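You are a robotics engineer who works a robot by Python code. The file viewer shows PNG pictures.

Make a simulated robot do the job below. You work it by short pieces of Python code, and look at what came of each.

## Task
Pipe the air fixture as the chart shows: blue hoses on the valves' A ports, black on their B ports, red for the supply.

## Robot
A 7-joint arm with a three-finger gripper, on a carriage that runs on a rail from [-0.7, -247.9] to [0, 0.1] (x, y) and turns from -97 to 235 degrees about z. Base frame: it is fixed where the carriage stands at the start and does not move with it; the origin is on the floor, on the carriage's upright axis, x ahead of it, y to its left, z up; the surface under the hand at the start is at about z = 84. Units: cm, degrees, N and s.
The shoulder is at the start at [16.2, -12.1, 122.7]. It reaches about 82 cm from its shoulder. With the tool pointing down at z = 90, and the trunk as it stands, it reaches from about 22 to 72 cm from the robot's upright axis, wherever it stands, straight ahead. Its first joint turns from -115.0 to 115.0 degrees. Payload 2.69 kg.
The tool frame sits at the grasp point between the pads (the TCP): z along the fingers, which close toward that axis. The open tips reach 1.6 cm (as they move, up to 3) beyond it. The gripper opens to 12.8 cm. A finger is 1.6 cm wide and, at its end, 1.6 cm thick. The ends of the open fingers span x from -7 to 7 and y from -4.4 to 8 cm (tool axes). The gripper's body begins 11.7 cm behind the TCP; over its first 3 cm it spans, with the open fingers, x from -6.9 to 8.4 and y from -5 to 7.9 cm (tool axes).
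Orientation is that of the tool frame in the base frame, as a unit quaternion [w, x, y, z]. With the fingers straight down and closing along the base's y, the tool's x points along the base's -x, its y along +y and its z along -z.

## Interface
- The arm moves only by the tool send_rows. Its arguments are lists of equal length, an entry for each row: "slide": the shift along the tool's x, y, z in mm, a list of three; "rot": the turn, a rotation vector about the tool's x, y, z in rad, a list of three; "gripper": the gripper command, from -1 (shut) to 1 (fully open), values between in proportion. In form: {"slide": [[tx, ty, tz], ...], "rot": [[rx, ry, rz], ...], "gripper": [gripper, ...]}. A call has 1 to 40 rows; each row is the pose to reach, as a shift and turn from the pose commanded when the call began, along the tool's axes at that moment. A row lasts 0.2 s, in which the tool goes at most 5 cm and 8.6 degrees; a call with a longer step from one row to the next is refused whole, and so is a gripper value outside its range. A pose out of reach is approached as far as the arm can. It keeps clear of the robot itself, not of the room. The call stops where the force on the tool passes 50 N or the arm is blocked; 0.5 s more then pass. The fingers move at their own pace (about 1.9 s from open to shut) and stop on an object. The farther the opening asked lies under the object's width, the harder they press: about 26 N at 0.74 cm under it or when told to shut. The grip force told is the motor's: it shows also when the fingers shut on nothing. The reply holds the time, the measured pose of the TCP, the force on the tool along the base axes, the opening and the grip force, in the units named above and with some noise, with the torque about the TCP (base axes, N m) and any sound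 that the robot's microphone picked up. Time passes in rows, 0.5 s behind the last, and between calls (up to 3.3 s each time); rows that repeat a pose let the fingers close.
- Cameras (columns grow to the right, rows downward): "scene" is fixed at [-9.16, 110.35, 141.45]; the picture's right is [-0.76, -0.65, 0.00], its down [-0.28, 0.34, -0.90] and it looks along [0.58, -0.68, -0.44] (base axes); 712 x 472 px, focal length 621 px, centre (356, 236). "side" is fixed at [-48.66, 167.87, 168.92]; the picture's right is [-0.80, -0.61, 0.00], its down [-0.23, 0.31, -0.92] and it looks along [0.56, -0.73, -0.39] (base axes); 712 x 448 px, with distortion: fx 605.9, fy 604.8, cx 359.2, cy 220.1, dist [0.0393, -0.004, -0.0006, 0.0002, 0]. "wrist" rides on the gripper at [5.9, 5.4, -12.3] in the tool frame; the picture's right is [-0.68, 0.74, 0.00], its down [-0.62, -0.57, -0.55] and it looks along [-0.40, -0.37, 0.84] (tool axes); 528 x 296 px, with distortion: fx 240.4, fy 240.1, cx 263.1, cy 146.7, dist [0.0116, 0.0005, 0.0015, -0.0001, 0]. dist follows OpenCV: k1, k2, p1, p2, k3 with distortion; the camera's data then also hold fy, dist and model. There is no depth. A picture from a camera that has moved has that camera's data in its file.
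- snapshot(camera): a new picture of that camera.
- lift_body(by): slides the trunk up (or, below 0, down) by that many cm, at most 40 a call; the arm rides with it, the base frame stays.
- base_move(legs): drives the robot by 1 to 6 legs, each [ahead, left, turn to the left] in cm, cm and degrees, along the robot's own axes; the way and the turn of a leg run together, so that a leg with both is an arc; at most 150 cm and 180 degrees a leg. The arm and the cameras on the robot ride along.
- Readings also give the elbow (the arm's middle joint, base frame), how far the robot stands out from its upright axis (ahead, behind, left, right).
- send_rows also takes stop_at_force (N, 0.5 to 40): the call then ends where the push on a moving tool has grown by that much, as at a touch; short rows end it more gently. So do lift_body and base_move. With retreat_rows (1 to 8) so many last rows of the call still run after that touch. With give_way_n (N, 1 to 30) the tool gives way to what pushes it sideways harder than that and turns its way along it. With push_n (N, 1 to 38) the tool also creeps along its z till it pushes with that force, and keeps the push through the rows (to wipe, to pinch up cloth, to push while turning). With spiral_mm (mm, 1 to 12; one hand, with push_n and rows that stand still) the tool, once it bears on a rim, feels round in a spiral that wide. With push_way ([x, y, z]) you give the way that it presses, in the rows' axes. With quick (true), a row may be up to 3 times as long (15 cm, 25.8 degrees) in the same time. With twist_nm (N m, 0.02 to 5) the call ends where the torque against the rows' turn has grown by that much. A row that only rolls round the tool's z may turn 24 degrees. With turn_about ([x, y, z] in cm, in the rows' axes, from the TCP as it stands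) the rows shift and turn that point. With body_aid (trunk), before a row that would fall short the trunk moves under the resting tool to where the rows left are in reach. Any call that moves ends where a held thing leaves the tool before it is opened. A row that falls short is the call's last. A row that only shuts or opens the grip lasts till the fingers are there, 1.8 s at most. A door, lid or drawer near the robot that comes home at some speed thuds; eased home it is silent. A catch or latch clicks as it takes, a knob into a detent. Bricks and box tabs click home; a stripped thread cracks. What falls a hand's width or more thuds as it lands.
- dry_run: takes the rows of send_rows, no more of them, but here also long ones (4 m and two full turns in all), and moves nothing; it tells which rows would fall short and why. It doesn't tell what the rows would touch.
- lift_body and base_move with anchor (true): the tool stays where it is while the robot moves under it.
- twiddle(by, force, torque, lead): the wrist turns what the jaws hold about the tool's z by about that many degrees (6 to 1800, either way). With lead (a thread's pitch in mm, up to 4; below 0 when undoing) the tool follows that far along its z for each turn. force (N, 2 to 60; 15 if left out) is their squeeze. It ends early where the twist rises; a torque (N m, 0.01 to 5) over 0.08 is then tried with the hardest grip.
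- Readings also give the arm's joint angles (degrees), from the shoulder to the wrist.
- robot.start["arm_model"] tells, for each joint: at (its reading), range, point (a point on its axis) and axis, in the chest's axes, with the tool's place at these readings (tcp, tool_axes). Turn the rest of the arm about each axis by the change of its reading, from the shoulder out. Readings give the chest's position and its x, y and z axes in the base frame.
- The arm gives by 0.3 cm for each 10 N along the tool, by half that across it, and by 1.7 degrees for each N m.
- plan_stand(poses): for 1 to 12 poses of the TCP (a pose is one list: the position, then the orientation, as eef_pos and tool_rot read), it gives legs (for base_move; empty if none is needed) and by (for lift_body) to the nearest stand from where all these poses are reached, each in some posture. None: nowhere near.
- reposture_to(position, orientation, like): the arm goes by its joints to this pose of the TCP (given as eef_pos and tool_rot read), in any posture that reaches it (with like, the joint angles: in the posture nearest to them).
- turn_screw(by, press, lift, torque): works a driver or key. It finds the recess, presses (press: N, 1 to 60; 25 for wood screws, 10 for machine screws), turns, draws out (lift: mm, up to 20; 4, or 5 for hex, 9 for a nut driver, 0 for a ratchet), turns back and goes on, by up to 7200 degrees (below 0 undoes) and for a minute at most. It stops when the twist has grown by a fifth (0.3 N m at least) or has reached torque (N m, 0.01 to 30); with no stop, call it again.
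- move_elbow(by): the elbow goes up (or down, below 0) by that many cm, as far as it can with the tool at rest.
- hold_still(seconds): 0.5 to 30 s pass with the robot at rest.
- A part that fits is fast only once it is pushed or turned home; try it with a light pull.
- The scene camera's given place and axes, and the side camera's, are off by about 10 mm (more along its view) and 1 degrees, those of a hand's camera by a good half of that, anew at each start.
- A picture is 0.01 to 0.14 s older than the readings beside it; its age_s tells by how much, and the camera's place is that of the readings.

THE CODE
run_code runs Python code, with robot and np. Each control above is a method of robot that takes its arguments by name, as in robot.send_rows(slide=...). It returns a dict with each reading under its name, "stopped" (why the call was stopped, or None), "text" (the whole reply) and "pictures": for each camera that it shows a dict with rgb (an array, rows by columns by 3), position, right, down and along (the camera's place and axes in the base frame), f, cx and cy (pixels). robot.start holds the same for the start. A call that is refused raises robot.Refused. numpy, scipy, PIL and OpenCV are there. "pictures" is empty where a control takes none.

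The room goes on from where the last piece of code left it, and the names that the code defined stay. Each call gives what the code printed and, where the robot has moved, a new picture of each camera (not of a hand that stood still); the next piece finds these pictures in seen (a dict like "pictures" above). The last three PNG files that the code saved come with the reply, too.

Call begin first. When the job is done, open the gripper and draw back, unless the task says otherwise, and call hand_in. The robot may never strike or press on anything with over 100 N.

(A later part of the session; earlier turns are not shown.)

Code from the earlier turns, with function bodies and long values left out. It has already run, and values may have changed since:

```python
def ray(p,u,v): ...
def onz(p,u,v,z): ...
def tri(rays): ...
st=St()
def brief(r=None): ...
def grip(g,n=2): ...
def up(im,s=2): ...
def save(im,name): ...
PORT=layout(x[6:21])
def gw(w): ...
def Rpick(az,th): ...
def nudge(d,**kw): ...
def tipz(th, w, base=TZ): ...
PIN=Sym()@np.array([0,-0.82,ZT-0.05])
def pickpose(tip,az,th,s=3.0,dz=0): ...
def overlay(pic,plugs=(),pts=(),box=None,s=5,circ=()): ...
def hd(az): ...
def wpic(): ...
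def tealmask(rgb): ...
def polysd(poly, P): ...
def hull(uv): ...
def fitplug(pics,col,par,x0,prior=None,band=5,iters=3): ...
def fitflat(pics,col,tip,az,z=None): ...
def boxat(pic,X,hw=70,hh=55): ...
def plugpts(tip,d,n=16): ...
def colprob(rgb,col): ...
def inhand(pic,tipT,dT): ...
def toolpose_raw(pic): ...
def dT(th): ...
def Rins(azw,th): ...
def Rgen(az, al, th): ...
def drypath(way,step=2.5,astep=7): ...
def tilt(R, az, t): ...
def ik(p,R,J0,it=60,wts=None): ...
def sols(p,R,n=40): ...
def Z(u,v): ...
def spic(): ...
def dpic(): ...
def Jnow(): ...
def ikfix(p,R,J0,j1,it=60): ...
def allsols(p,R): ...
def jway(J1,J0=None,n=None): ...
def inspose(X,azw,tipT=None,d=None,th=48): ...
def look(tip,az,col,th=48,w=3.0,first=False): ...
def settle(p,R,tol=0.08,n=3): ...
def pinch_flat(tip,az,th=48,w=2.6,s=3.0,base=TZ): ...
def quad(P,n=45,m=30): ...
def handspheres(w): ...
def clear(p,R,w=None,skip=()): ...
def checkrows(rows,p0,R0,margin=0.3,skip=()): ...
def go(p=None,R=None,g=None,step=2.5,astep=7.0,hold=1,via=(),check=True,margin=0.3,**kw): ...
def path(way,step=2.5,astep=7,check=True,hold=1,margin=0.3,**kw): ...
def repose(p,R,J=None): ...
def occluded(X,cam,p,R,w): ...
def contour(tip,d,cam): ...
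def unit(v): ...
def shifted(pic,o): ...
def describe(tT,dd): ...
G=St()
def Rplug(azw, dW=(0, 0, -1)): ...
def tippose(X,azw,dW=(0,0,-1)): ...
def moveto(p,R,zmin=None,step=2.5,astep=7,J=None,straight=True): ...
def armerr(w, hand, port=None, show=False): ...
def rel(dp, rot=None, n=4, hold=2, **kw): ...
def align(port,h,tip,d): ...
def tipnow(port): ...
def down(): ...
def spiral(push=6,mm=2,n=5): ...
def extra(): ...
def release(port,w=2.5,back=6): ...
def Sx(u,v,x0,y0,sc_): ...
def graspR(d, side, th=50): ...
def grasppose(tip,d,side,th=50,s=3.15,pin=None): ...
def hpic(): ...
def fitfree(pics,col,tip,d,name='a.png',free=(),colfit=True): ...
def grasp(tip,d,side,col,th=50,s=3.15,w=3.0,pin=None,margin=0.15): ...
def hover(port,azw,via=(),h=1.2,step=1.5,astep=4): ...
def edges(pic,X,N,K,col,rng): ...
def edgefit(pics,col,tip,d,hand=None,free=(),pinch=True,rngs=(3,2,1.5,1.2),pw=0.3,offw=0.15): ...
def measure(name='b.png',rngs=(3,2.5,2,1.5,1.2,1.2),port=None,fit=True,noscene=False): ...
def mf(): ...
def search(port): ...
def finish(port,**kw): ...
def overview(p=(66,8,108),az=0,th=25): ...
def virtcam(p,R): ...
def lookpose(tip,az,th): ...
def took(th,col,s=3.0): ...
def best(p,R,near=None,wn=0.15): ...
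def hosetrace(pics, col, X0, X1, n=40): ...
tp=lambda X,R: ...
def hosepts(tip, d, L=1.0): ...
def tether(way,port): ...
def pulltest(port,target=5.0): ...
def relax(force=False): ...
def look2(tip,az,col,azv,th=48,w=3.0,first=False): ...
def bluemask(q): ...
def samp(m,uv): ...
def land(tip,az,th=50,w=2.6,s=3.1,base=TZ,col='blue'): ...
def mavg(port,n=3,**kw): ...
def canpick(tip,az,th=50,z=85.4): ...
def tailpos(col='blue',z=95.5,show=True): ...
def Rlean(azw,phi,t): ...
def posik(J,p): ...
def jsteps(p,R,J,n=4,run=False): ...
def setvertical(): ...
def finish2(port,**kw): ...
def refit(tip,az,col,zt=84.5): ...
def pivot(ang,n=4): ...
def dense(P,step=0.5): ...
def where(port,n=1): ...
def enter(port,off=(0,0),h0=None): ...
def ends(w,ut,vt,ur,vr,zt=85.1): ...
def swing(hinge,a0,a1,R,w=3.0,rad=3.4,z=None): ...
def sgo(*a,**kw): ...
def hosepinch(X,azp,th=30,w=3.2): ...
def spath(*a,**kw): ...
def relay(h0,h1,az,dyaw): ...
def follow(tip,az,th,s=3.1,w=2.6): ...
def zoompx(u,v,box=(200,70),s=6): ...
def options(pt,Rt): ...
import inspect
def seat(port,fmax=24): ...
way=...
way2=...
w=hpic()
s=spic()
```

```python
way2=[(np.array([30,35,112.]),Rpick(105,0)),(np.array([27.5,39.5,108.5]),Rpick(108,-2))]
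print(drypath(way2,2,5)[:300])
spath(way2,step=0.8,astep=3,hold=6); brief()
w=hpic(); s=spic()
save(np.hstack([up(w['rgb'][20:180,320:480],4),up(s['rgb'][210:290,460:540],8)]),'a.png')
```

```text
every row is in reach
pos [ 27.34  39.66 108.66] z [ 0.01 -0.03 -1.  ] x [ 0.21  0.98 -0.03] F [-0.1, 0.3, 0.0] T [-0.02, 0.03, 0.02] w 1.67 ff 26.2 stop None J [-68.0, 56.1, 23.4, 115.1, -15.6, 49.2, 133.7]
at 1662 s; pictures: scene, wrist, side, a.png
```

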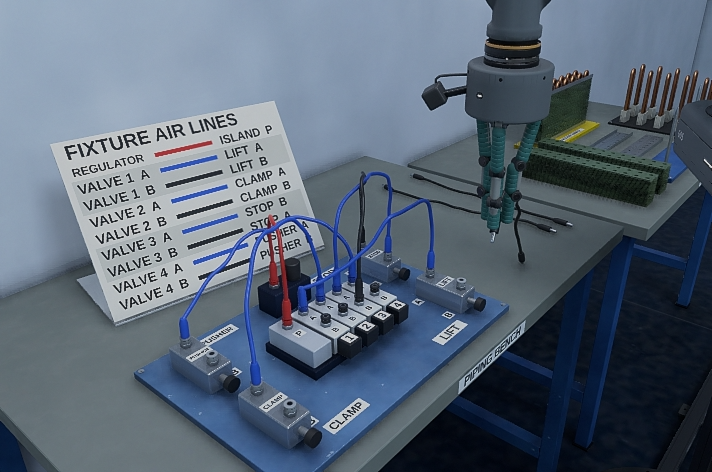

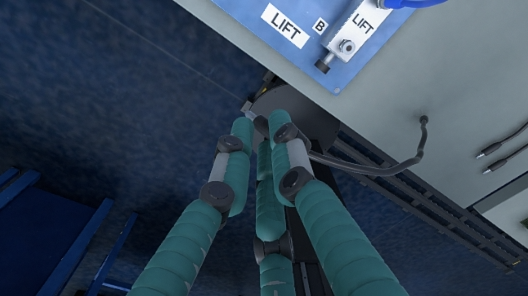

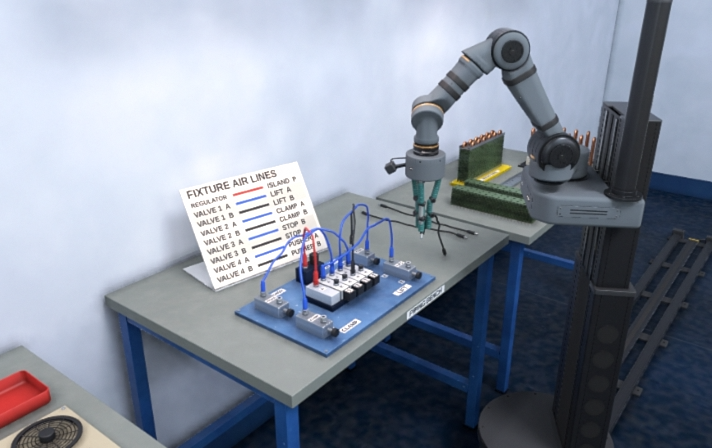

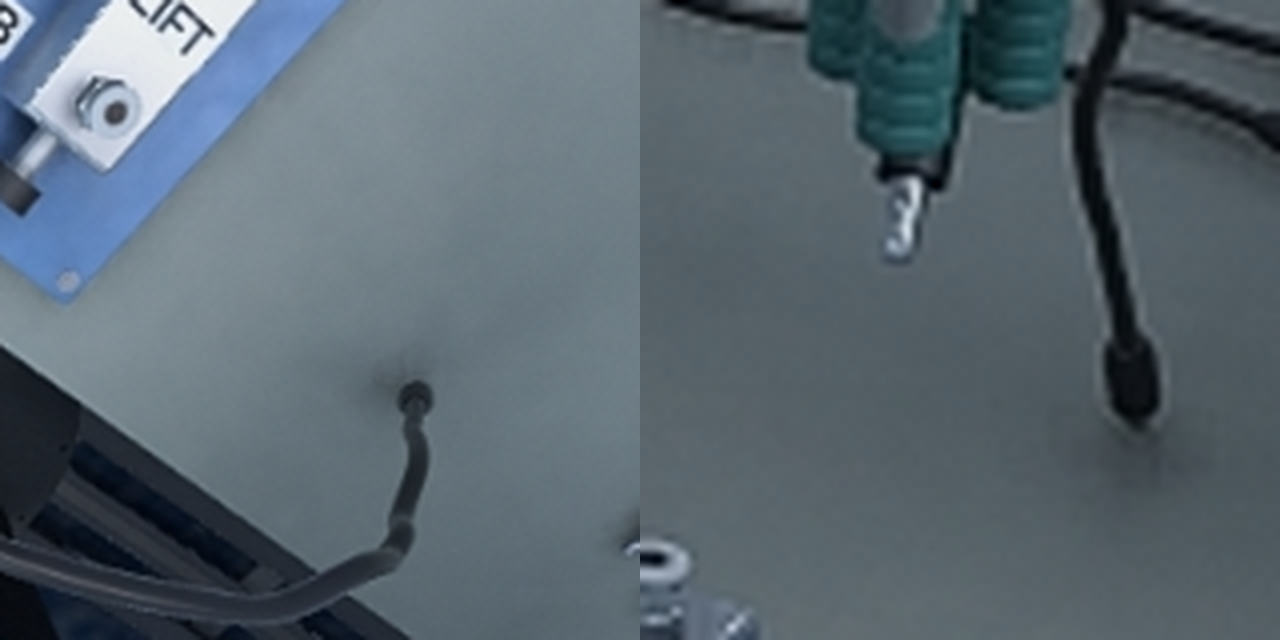

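```python
print(onz(s,522,263.5,84.1),tri([ray(w,423.8,120),ray(s,521,253)]))
way2=[(np.array([27,41,104.]),Rlean(125,-70,35)),(np.array([31,42.5,101.]),Rlean(160,-85,15)),tippose(PORT['B4']+[-7,0,4],184)]
print([clear(*x)[0] for x in way2],drypath(way2,2,5)[:300])
spath(way2,step=0.8,astep=3,hold=6); brief()
w=hpic(); s=spic()
save(up(s['rgb'][190:290,440:560],8),'a.png')
```

```text
[35.84 10.26 84.1 ] (array([35.55, 12.13, 87.15]), [0.09051576725775454, 0.09051576725776446])
[(14.73, 'rodL'), (10.49, 'coils'), (7.46, 'coils')] every row is in reach
pos [35.17 43.44 99.8 ] z [ 0.69  0.05 -0.72] x [-0.64  0.5  -0.58] F [0.0, 0.7, -0.5] T [0.04, 0.01, -0.02] w 1.67 ff 25.8 stop None J [40.0, -106.3, 60.0, 88.1, -76.7, 62.8, 155.3]
at 1672 s; pictures: scene, wrist, side, a.png
```

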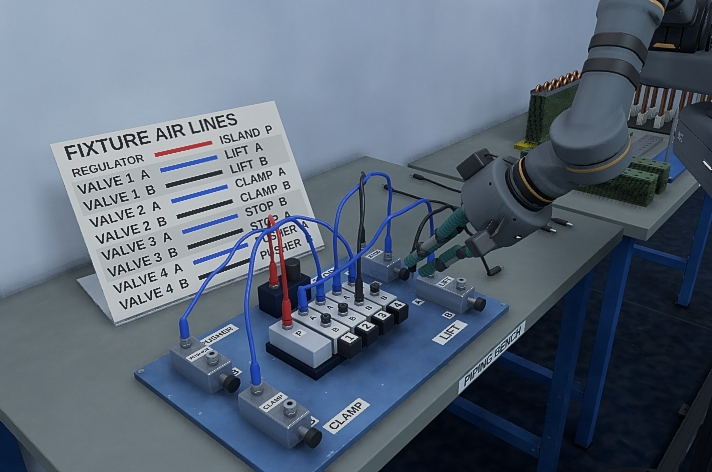

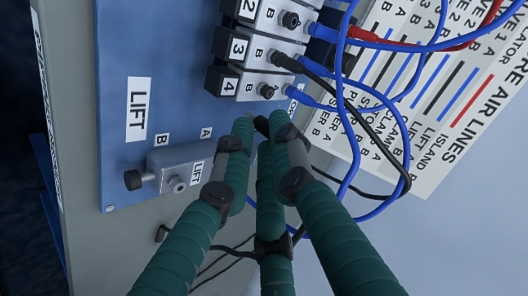

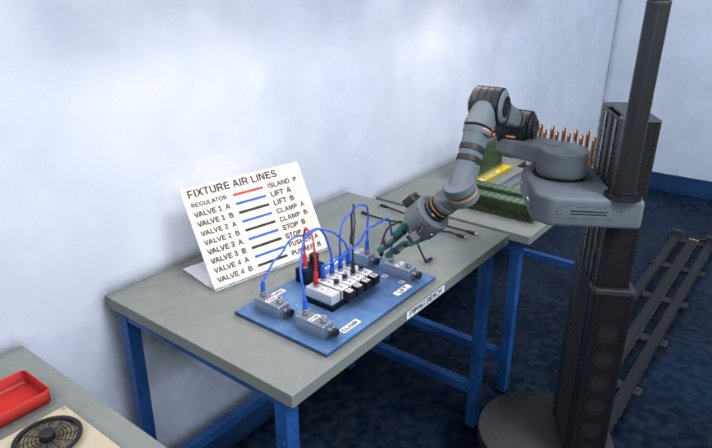

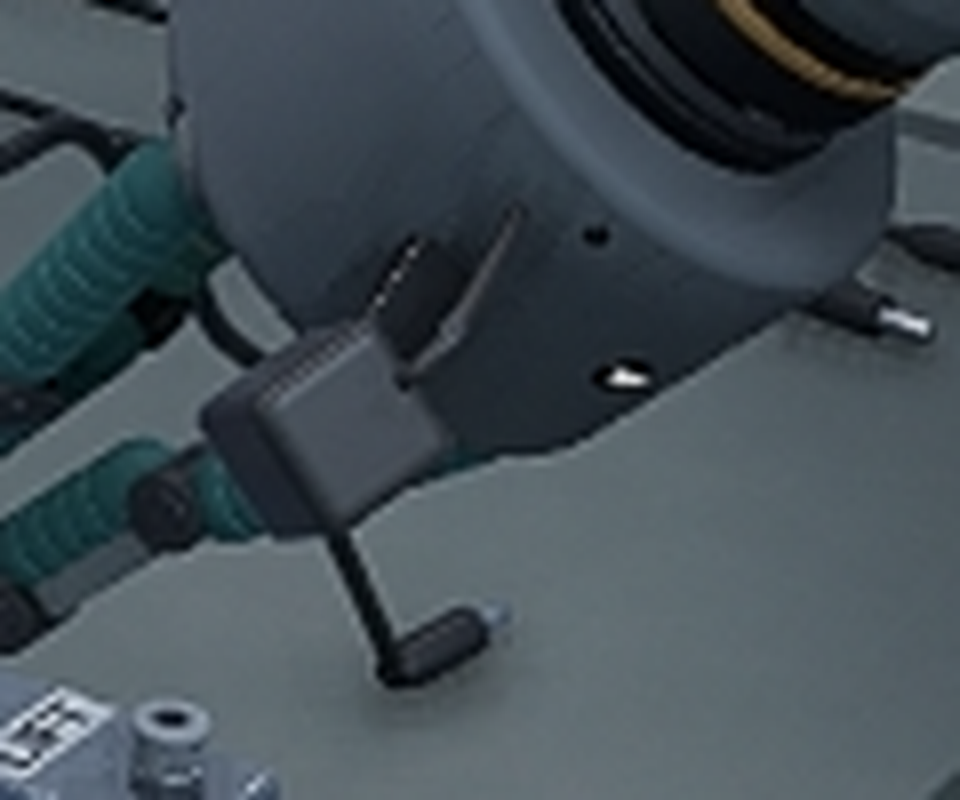

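```python
print(onz(s,489.5,273.5,84.35),onz(s,503,266.5,84.6))
spath([tippose(PORT['B4']+[-4,0,2.2],184),tippose(PORT['B4']+[-1.0,0,1.6],184)],step=0.6,astep=3,hold=4,stop_at_force=5); brief()
tip,d=measure(port='B4'); print(clear(*tippose(PORT['B4']-[0,0,1.6],184))[:4])
```

```text
[38.42 17.93 84.35] [37.62 14.43 84.6 ]
pos [41.11 43.33 97.54] z [ 0.7   0.04 -0.72] x [-0.63  0.51 -0.58] F [0.0, -0.5, -1.2] T [-0.01, 0.01, -0.01] w 1.67 ff 25.8 stop None J [42.7, -100.6, 64.5, 84.3, -80.9, 58.1, 155.0]
th 42.2 yaw -2.4 tip(sym) [-0.11  1.53  5.  ]  s 3.17  cross z 2.87 x 0.03 | scene off [-0.14 -0.08] | arm err [-0.07 -0.04  0.04] ['B2', 'B4', 'LB'] | d [-0.07  0.08 -0.99] | tip [-1.16  0.16  1.57]
[(0.52, 'B4'), (0.74, 'island'), (0.79, 'B3'), (1.65, 'coils')]
at 1676 s; pictures: scene, wrist, side, b.png
```

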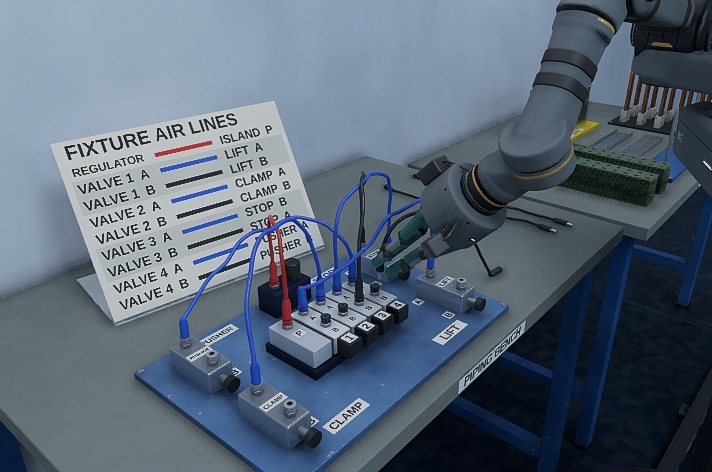

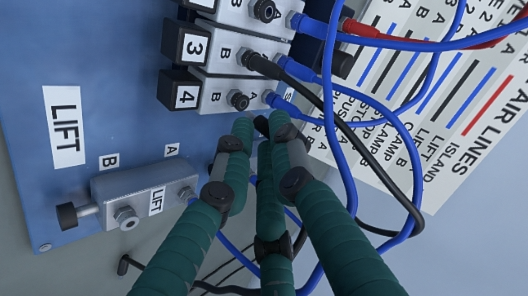

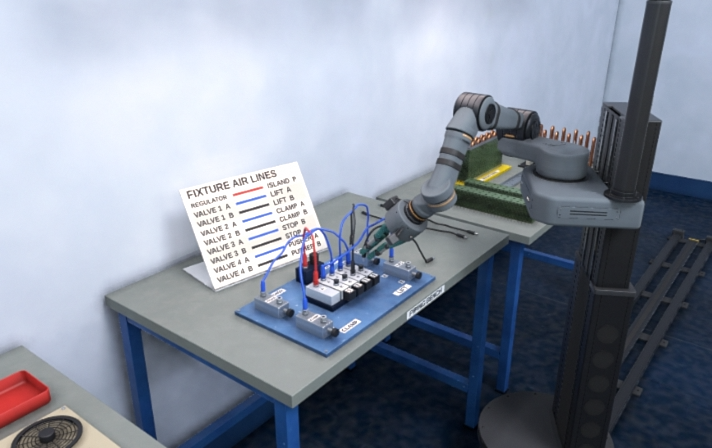

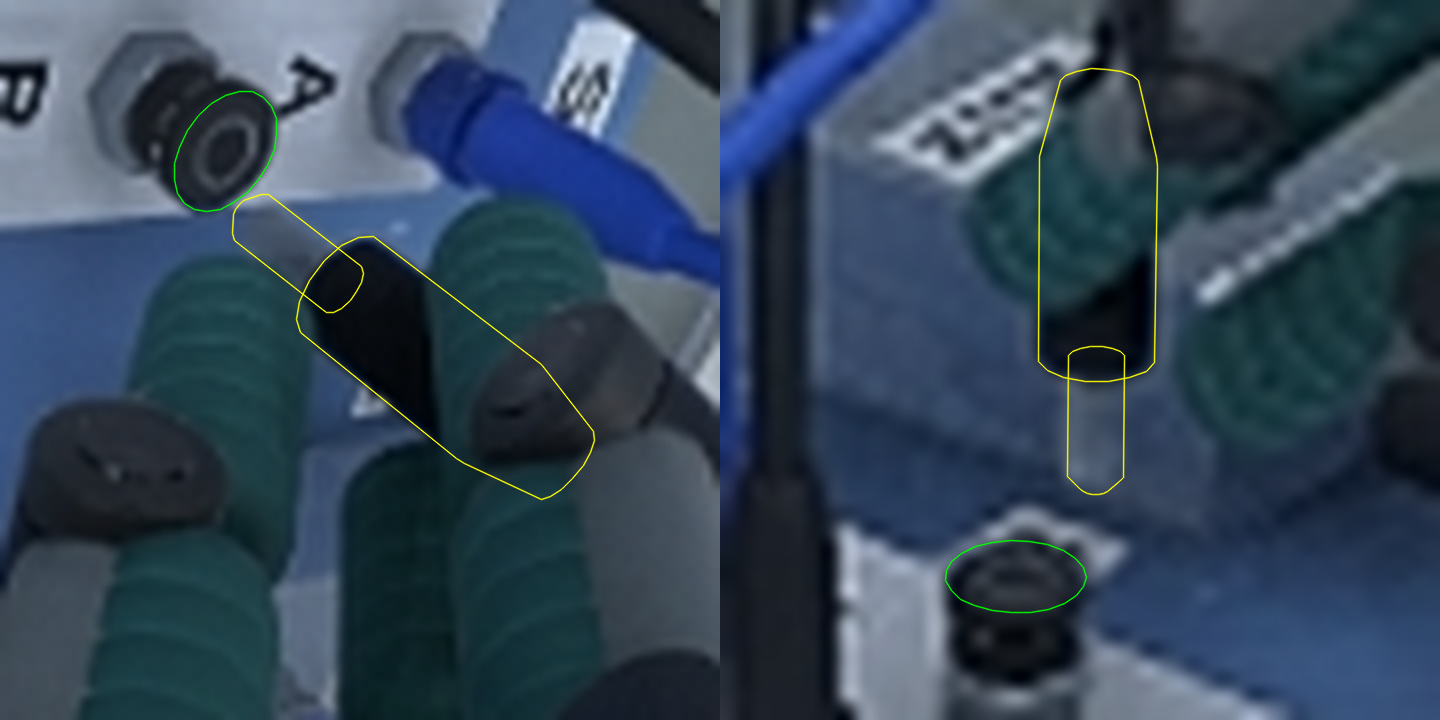

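```python
align('B4',1.0,tip,unit(0.75*d+0.25*np.array([0,0,-1.])))
tip,d=mavg(port='B4') if 'port' in inspect.signature(mavg).parameters else mavg('B4')
```

```text
th 44.6 yaw 0.8 tip(sym) [0.05 1.45 5.1 ]  s 3.19  cross z 2.87 x 0.01 | scene off [-0.02 -0.04] | arm err [-0.08 -0.03 -0.1 ] ['B4', 'LB'] | d [ 0.02 -0.03 -1.  ] | tip [ 0.11 -0.18  0.95]
th 44.5 yaw 0.6 tip(sym) [0.05 1.45 5.11]  s 3.19  cross z 2.88 x 0.01 | scene off [-0.03 -0.04] | arm err [-0.09 -0.03 -0.1 ] ['B4', 'LB'] | d [ 0.02 -0.03 -1.  ] | tip [ 0.1  -0.17  0.96]
th 44.6 yaw 0.7 tip(sym) [0.05 1.45 5.12]  s 3.19  cross z 2.88 x 0.01 | scene off [-0.03 -0.04] | arm err [-0.09 -0.03 -0.1 ] ['B4', 'LB'] | d [ 0.02 -0.03 -1.  ] | tip [ 0.11 -0.18  0.95]
avg th 44.6 yaw 0.7 tip(sym) [0.05 1.45 5.11]  s 3.19  cross z 2.87 x 0.01 [ 0.1  -0.18  0.95] [ 0.02 -0.03 -1.  ]
at 1684 s; pictures: scene, wrist, side, b.png
```

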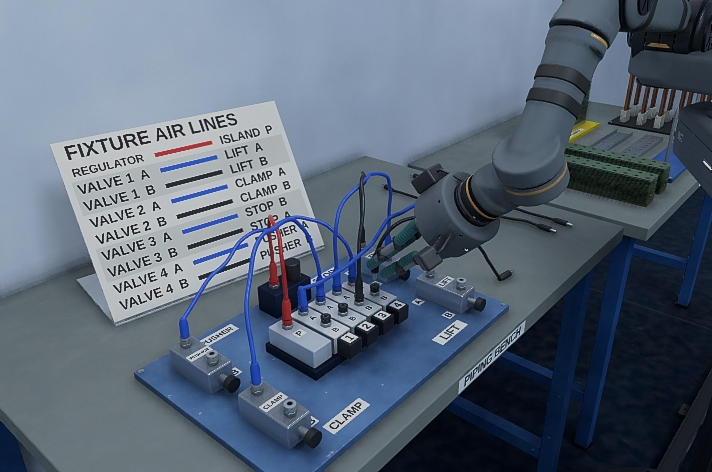

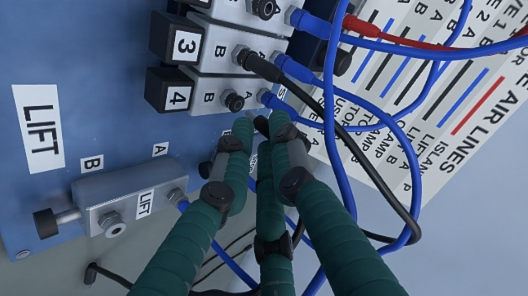

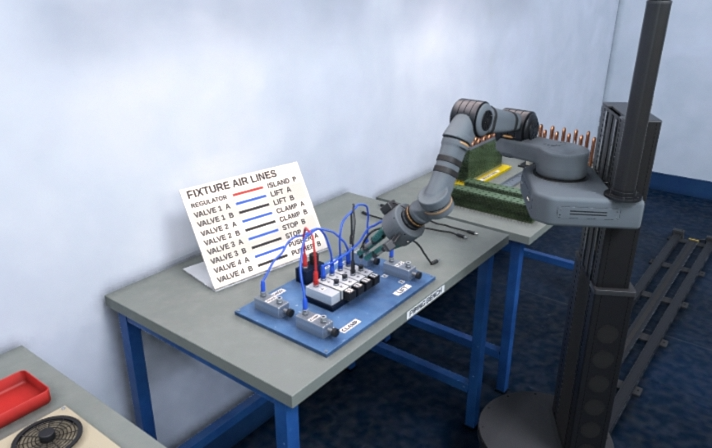

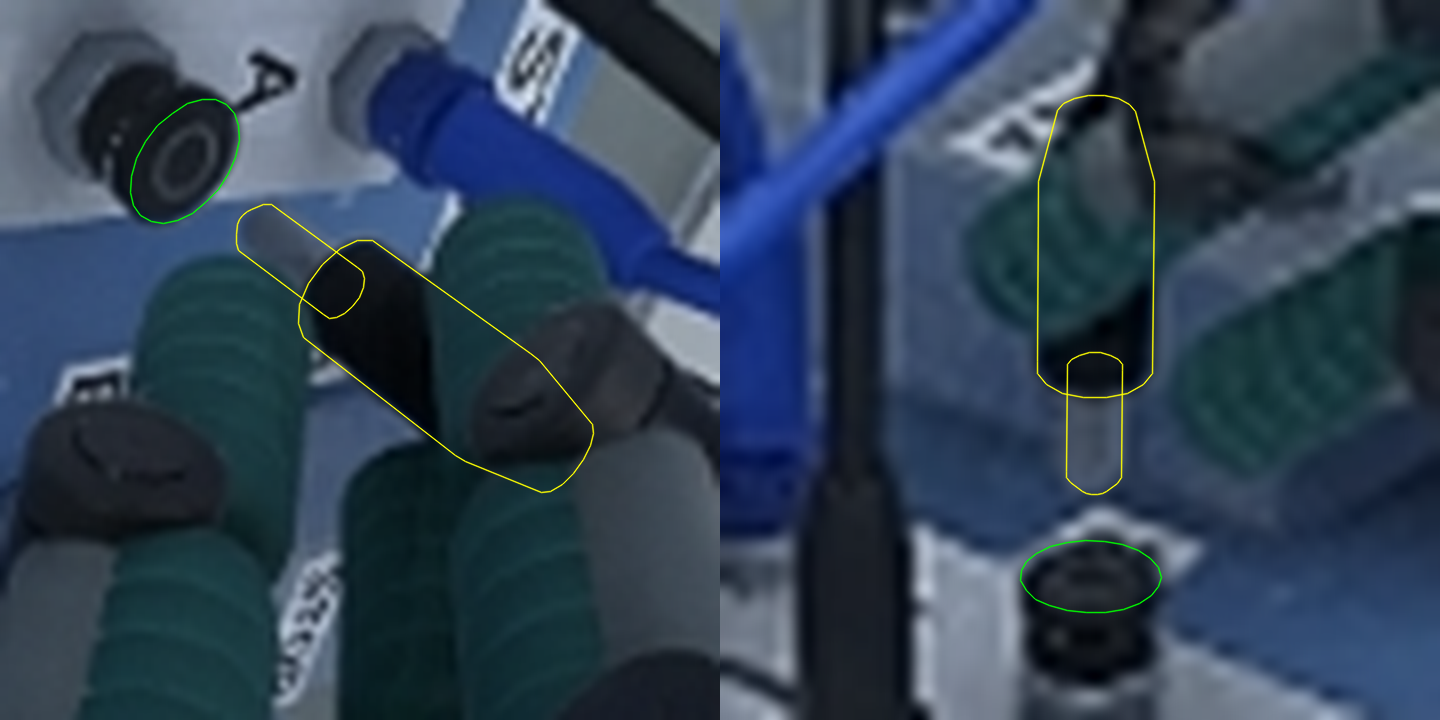

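```python
align('B4',0.8,tip,d)
finish('B4',w=2.4,back=5)
```

```text
aligned [-0.03  0.03  0.45] ['B2', 'LB']
  [ 0.04 -0.05  0.24] [ 0.01  0.03 -0.06] ['B2', 'LB']
  [-0.02  0.04  0.04] [-0.25 -0.17 -0.5 ] ['B2', 'LB']
  [ 0.11  0.03 -0.1 ] [-0.18  0.08 -0.48] ['B2', 'LB']
  [-0.01  0.01 -0.15] [ 0.18 -0.4   3.55] ['B2', 'LB']
aligned [ 0.03 -0.02  0.4 ] ['B2', 'LB']
  [0.   0.02 0.21] [ 0.43  0.05 -0.27] ['B2', 'LB']
  [-0.    0.01  0.07] [-0.25 -0.03 -0.27] ['B2', 'LB']
  [-0.01  0.02 -0.11] [-0.17  0.44  0.13] ['B2', 'LB']
  [-0.02  0.03 -0.14] [-0.32  0.21  3.54] ['B2', 'LB']
aligned [-0.03 -0.03  0.35] ['B2', 'LB']
  [-0.11  0.05  0.25] [ 0.01 -0.28 -0.22] ['B2', 'LB']
  [0.06 0.04 0.04] [0.08 0.01 0.  ] ['B2', 'LB']
  [-0.01 -0.02 -0.14] [0.51 0.47 0.51] ['B2', 'LB']
  [-0.12 -0.07 -0.28] [-0.95 -0.97  2.49] ['B2', 'LB']
  [-0.05 -0.08 -0.4 ] [-1.75 -0.83  2.33] ['B2', 'LB']
  [-0.04 -0.08 -0.51] [-1.11 -1.2   4.44] ['B2', 'LB']
in at [-0.04  0.08]
  [-0.08  0.   -0.8 ] [-0.84 -1.22  3.13] 1.67 []
  [-0.07 -0.01 -0.86] [-0.17 -0.18  6.44] 1.67 []
  [-0.07 -0.01 -0.95] [-1.08 -1.52 10.21] 1.67 []
  [-0.17 -0.   -1.13] [-0.11 -0.76 11.15] 1.51 []
SLIPPING
th 44.6 yaw 0.7 tip(sym) [0.05 1.45 5.11]  s 3.19  cross z 2.87 x 0.01 | scene off [0. 0.] | arm err [-0.03  0.03 -0.03] ['B2', 'LB'] | d [ 0.01  0.   -1.  ] | tip [-0.17  0.   -1.13]
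NO SNAP
at 1735 s; pictures: scene, wrist, side, b.png
```

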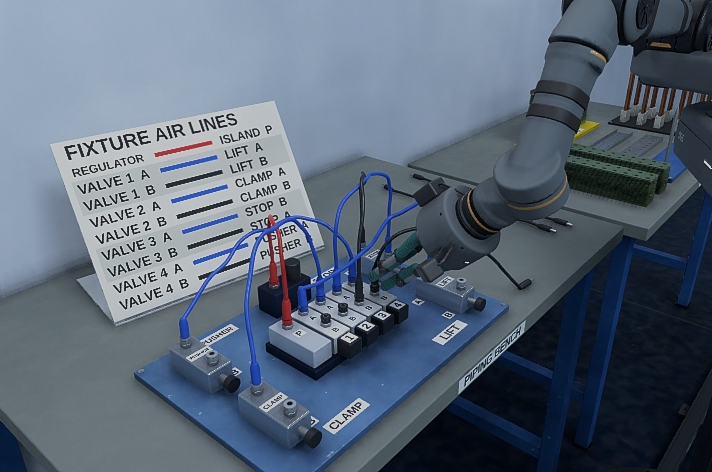

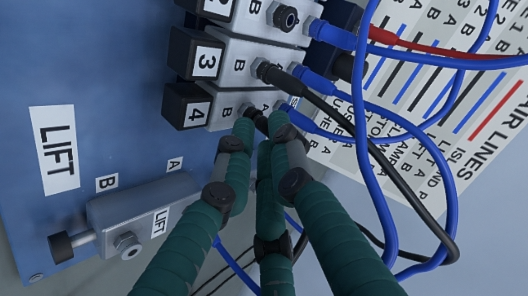

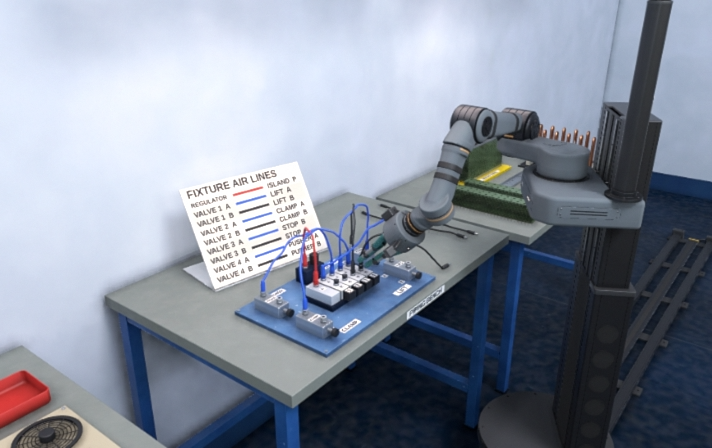

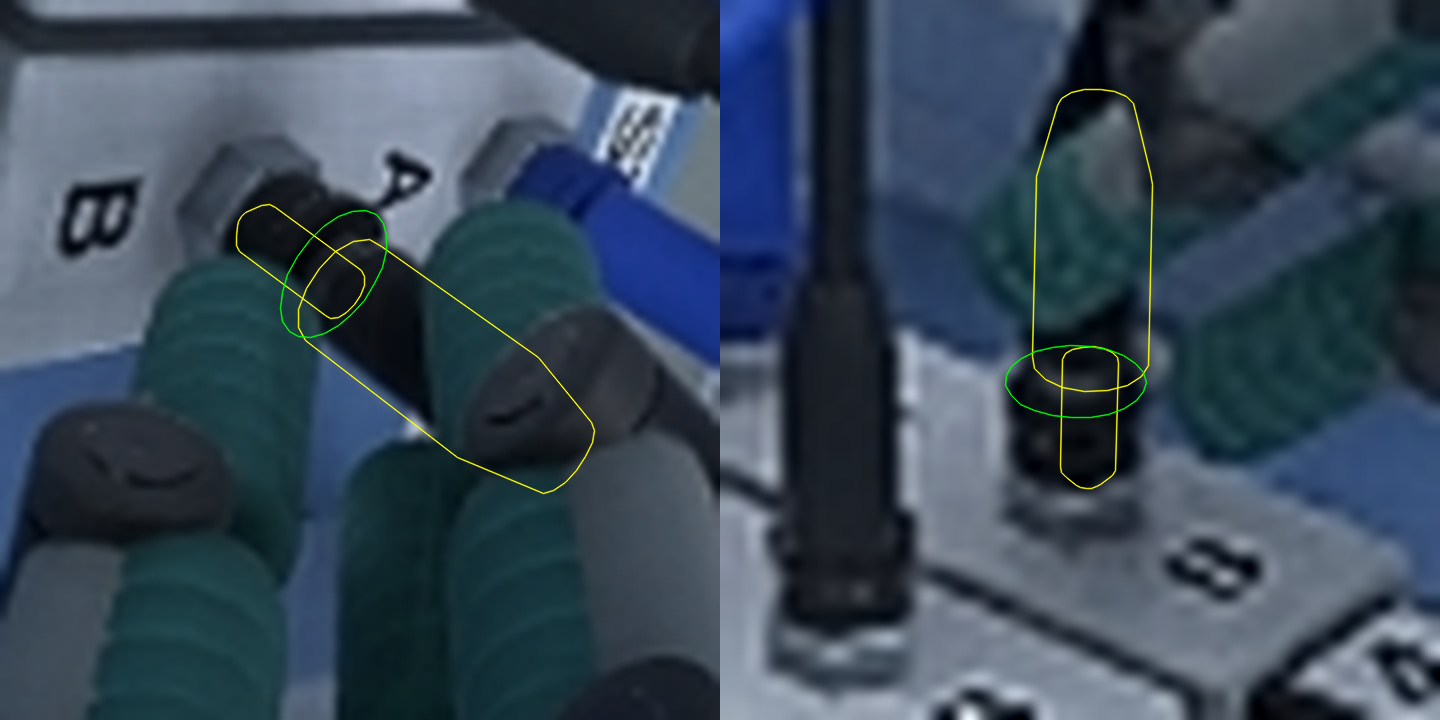

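```python
F=mf(); rel([0,0,F[2]*0.04],n=2,hold=2); brief()
s=spic(); print(onz(s,519,288,84.35),onz(s,531,281,84.6))
tip,d=measure(port='B4')
```

```text
pos [41.87 43.38 94.72] z [ 0.71  0.03 -0.7 ] x [-0.62  0.49 -0.61] F [-1.9, -0.4, -0.5] T [0.0, 0.05, -0.03] w 1.51 ff 25.6 stop None J [41.0, -98.6, 70.0, 80.6, -82.9, 59.1, 155.9]
[31.92 19.1  84.35] [31.24 15.95 84.6 ]
th 32.5 yaw -8.2 tip(sym) [-0.42  1.59  4.54]  s 2.88  cross z 3.01 x -0.01 | scene off [-0.01  0.02] | arm err [ 0.02  0.05 -0.04] ['B2', 'LB'] | d [-0.21  0.15 -0.97] | tip [-0.63  0.45 -0.82]
at 1736 s; pictures: scene, wrist, side, b.png
```

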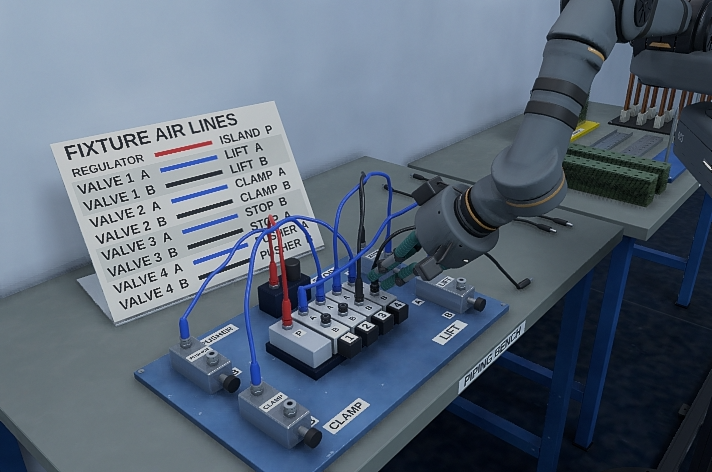

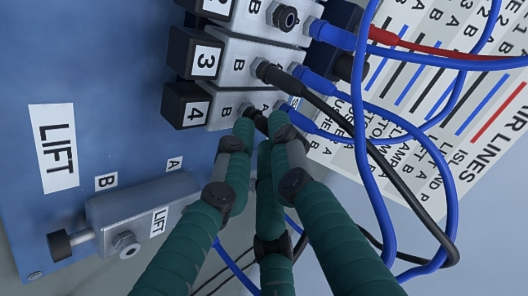

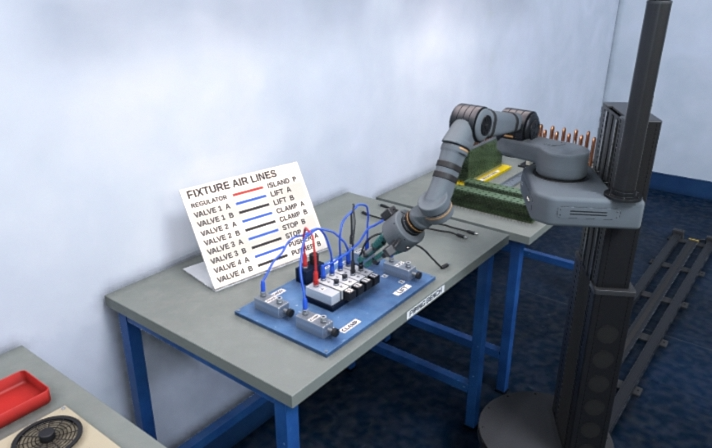

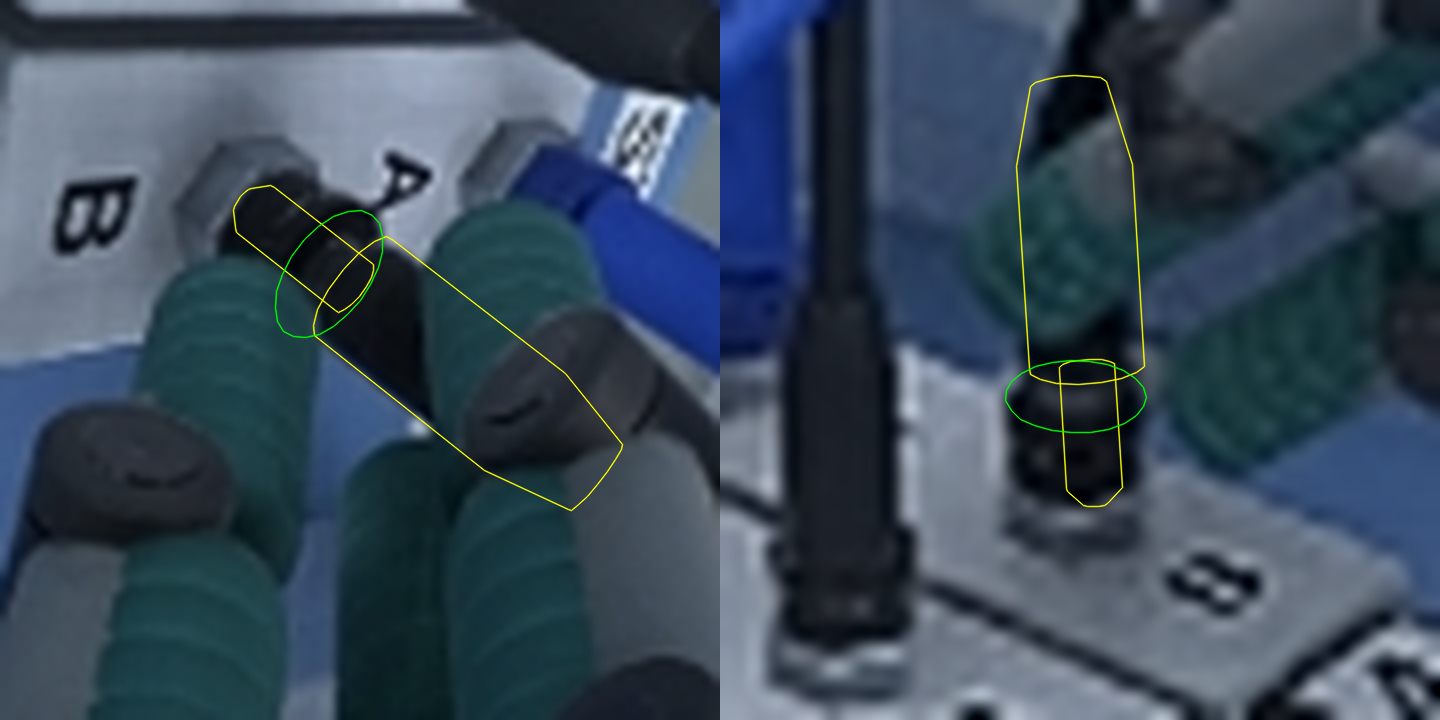

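```python
def regrip(port,azw,depth=0.85,th=48,s=3.15,cz=2.5,w=2.2,t=None):
    pin=np.r_[PIN[:2],cz]; G.d=dT(th); G.tip=pin+s*G.d; G.s_=s
    t=G.t if t is None else t
    p,R=tippose(PORT[port]-[0,0,depth]-t,azw)
    print('move',p-st.p,'seated clear',clear(*tippose(PORT[port]-[0,0,1.6],azw))[:3],'open clear',clear(p,R,w)[:3])
    return p,R
p,R=regrip('B4',184)
```

```text
move [ 0.59 -0.04  0.19] seated clear [(0.4, 'B4'), (0.66, 'island'), (0.73, 'B3')] open clear [(0.55, 'B3'), (0.75, 'B4'), (1.28, 'island')]
at 1736 s; pictures: none, as the robot has not moved
```

```python
grip(gw(2.2),2)
sgo(p,R,step=0.2,astep=1.5,hold=2,check=False,stop_at_force=4); settle(p,R,tol=0.08,n=2); w1=hpic(); brief()
grip(-1,3); brief(); print(mf())
w2=hpic(); vv=(PORT['B4']-[0,0,0.85]-G.t,np.array([0,0,-1.]))
save(np.hstack([overlay(w1,[vv],box=(215,85,305,175),s=7),overlay(w2,[inhand(w2,G.tip,G.d)],box=(215,85,305,175),s=7)]),'a.png')
```

```text
pos [42.46 43.29 94.9 ] z [ 0.67  0.04 -0.74] x [-0.68  0.45 -0.58] F [-0.7, 1.0, -0.6] T [0.01, 0.02, 0.01] w 2.16 ff 0.0 stop None J [42.9, -97.9, 67.5, 82.7, -80.9, 53.6, 152.7]
pos [42.5  43.26 94.88] z [ 0.67  0.05 -0.74] x [-0.67  0.46 -0.58] F [0.6, -0.7, -0.5] T [-0.02, 0.0, 0.0] w 1.64 ff 25.8 stop None J [43.3, -98.5, 67.7, 82.6, -81.6, 53.8, 153.6]
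[0.44 0.15 0.19]
at 1744 s; pictures: scene, wrist, side, a.png
```

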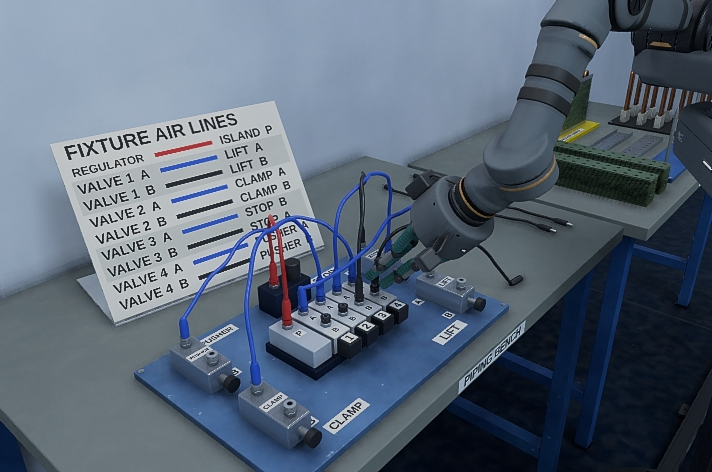

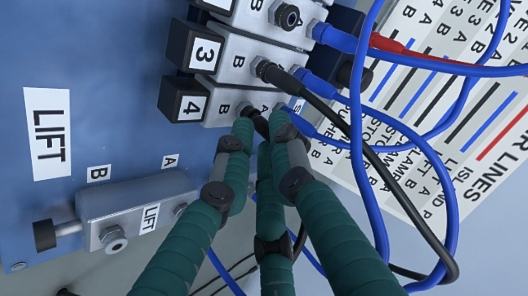

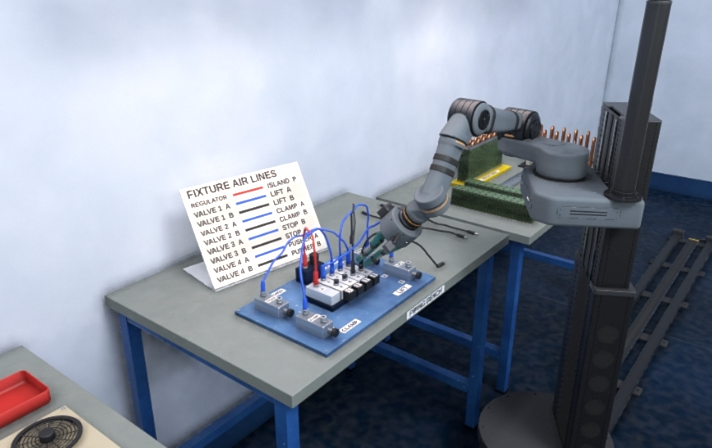

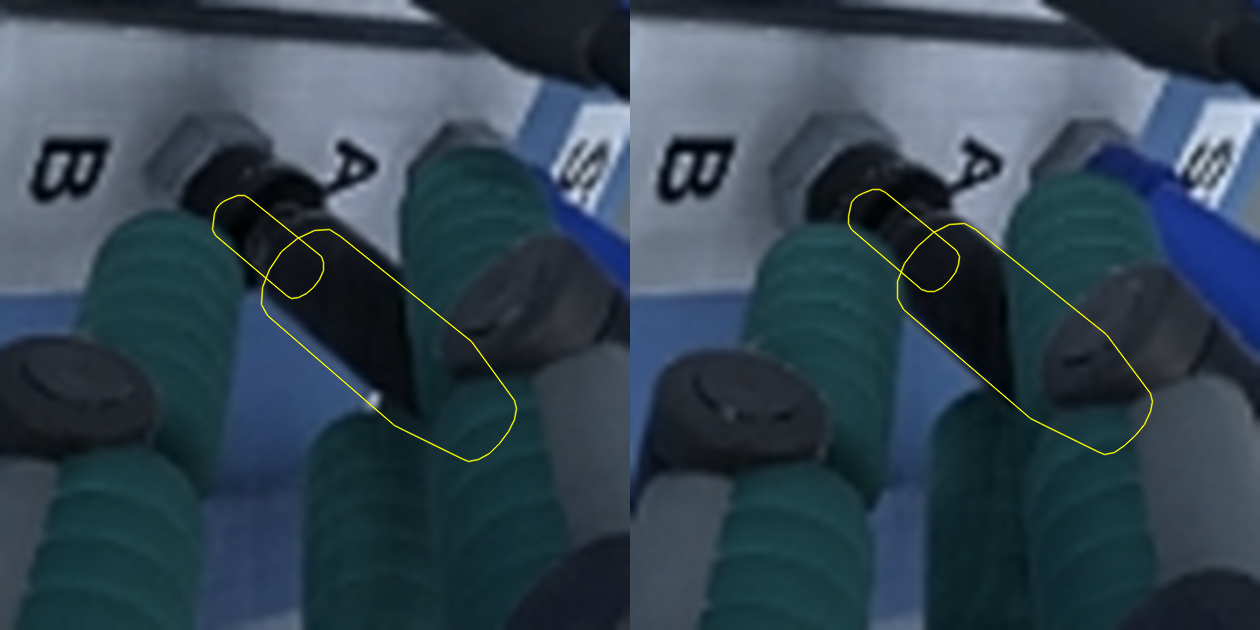

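```python
finish2('B4',w=2.4,back=5)
```

```text
[ 0.07 -0.07 -0.84] [ 1.   -0.32  4.55] 1.64 []
  [ 0.05 -0.05 -0.85] [ 0.57 -0.71  9.32] 1.64 []
  [ 0.    0.02 -0.88] [ 1.16 -0.86 12.7 ] 1.61 []
  [ 0.01  0.05 -0.96] [ 0.58 -0.94 15.6 ] 1.61 []
  [ 0.03  0.04 -1.34] [ 0.01 -0.12 12.65] 1.61 ['heard: snap']
th 48.0 yaw -0.0 tip(sym) [-0.    1.29  4.84]  s 3.15  cross z 2.50 x -0.00 | scene off [0. 0.] | arm err [ 0.01 -0.11 -0.07] ['B2', 'LB'] | d [ 0.02  0.01 -1.  ] | tip [ 0.03  0.04 -1.34]
unloaded [ 0.03  0.03 -1.36] [0.14 0.64 2.53]
pull [ 0.07  0.01 -1.28] [-1.04  0.58 -6.19] []
holds True
open 2.38 [0.16, -0.19, -1.02] []
pos [39.06 43.1  98.18] z [ 0.67  0.05 -0.74] x [-0.68  0.46 -0.58] F [-0.7, 0.3, -0.1] T [0.01, 0.04, 0.01] w 2.38 ff 0.0 stop None J [42.6, -102.4, 61.6, 87.0, -77.8, 57.2, 151.4]
at 1763 s; pictures: scene, wrist, side, b.png
```

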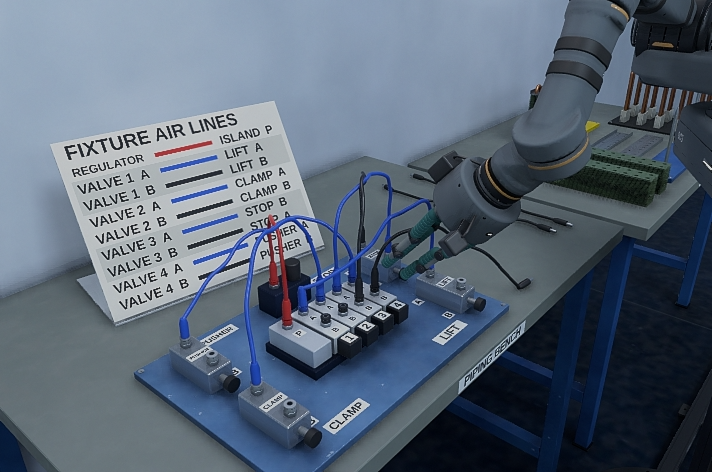

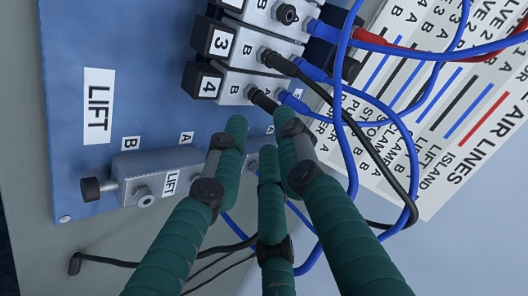

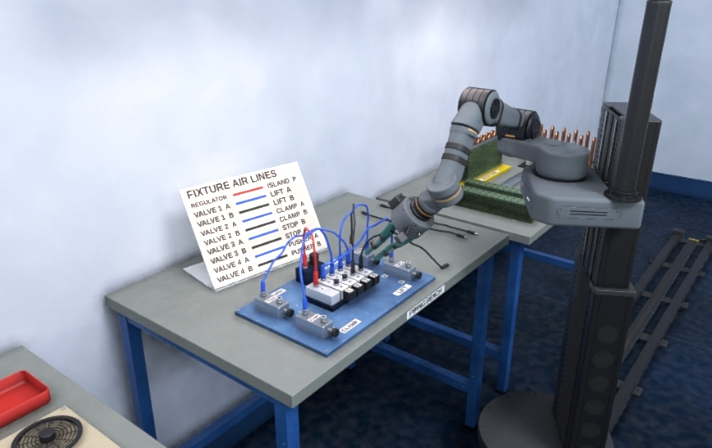

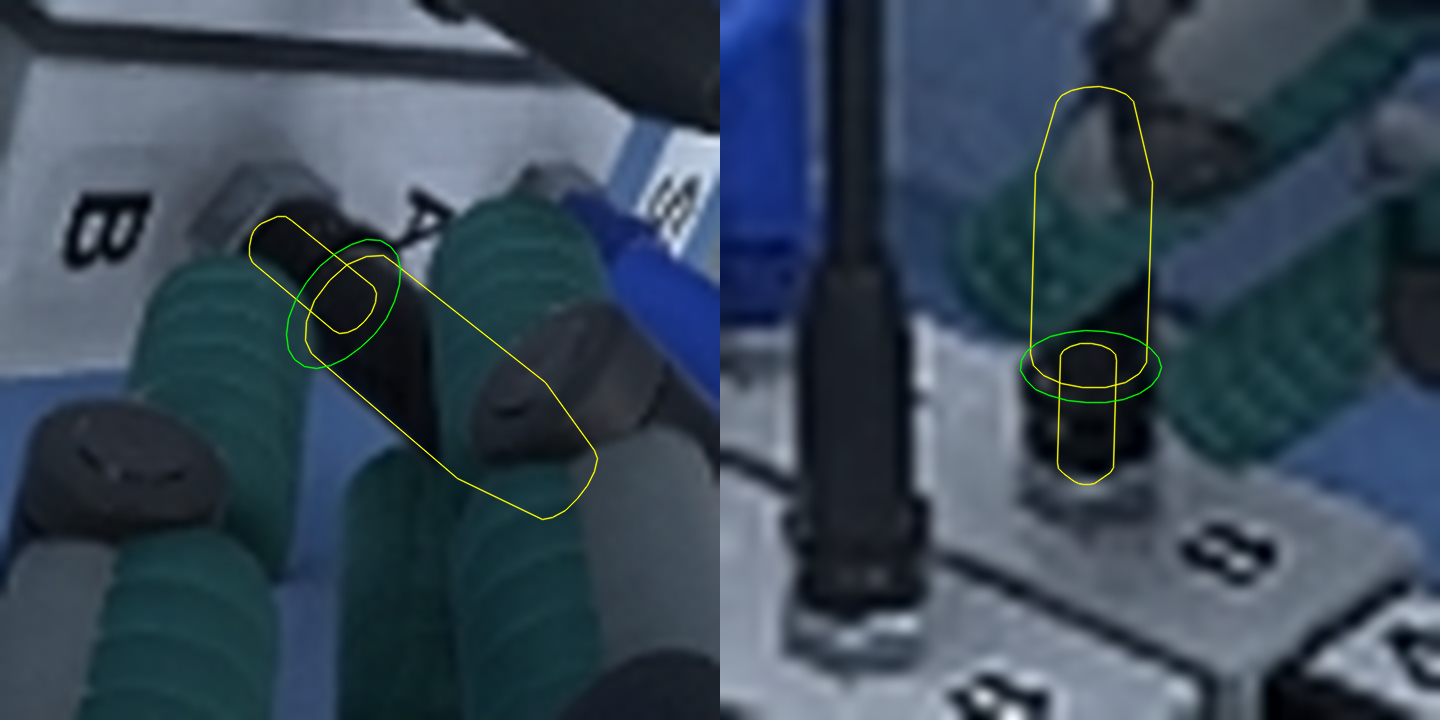

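```python
sgo(st.p-4*st.R[:,2],step=1,stop_at_force=4)
s=spic(); save(up(s['rgb'][250:300,490:550],12),'a.png')
hK=onz(s,519,288,84.35); tipK=np.r_[hK[:2],84.5]+4.45*hd(-102)
pl,Rl=lookpose(tipK,-102,42); print(pl)
way=[(np.array([32,41,110.]),Rpick(190,-30)),(np.array([31,30,111.]),Rpick(220,0)),(np.array([31,19,106.]),Rpick(250,25)),(pl+[0,0,6],Rl)]
print(drypath(way,2,5)[:400])
print([np.round(J) for J in allsols(pl,Rl)])
```

```text
[34.62 17.38 91.2 ]
every row is in reach
[array([-75.,  80.,  73.,  82., -57.,  71., -12.]), array([-60.,  63.,  69.,  96., -57.,  62.,  -2.]), array([ -60.,   63.,   69.,   96.,  156.,  -62., -148.]), array([-45.,  45.,  66., 106., -56.,  55.,   8.]), array([ -45.,   45.,   67.,  106.,  153.,  -55., -143.]), array([-30.,  24.,  65., 112., -53.,  51.,  14.]), array([ -30.,   24.,   65.,  112.,  154.,  -51., -139.]), array([-15.,   1.,  65., 115., -47.,  49.,  17.]), array([ -15.,    1.,   65.,  115.,  159.,  -49., -137.]), array([  0., -21.,  65., 113., -39.,  51.,  15.]), array([ 15., -42.,  66., 107., -33.,  57.,  12.]), array([ 30., -61.,  68.,  97., -31.,  66.,   7.]), array([ 45., -78.,  72.,  84., -32.,  77.,   2.]), array([ 60., -94.,  78.,  67., -37.,  91.,  -5.]), array([  75., -108.,   88.,   41.,  -47.,  112.,  -18.]), array([  75., -108.,   88.,   41., -153., -112., -125.])]
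at 1765 s; pictures: scene, wrist, side, a.png
```

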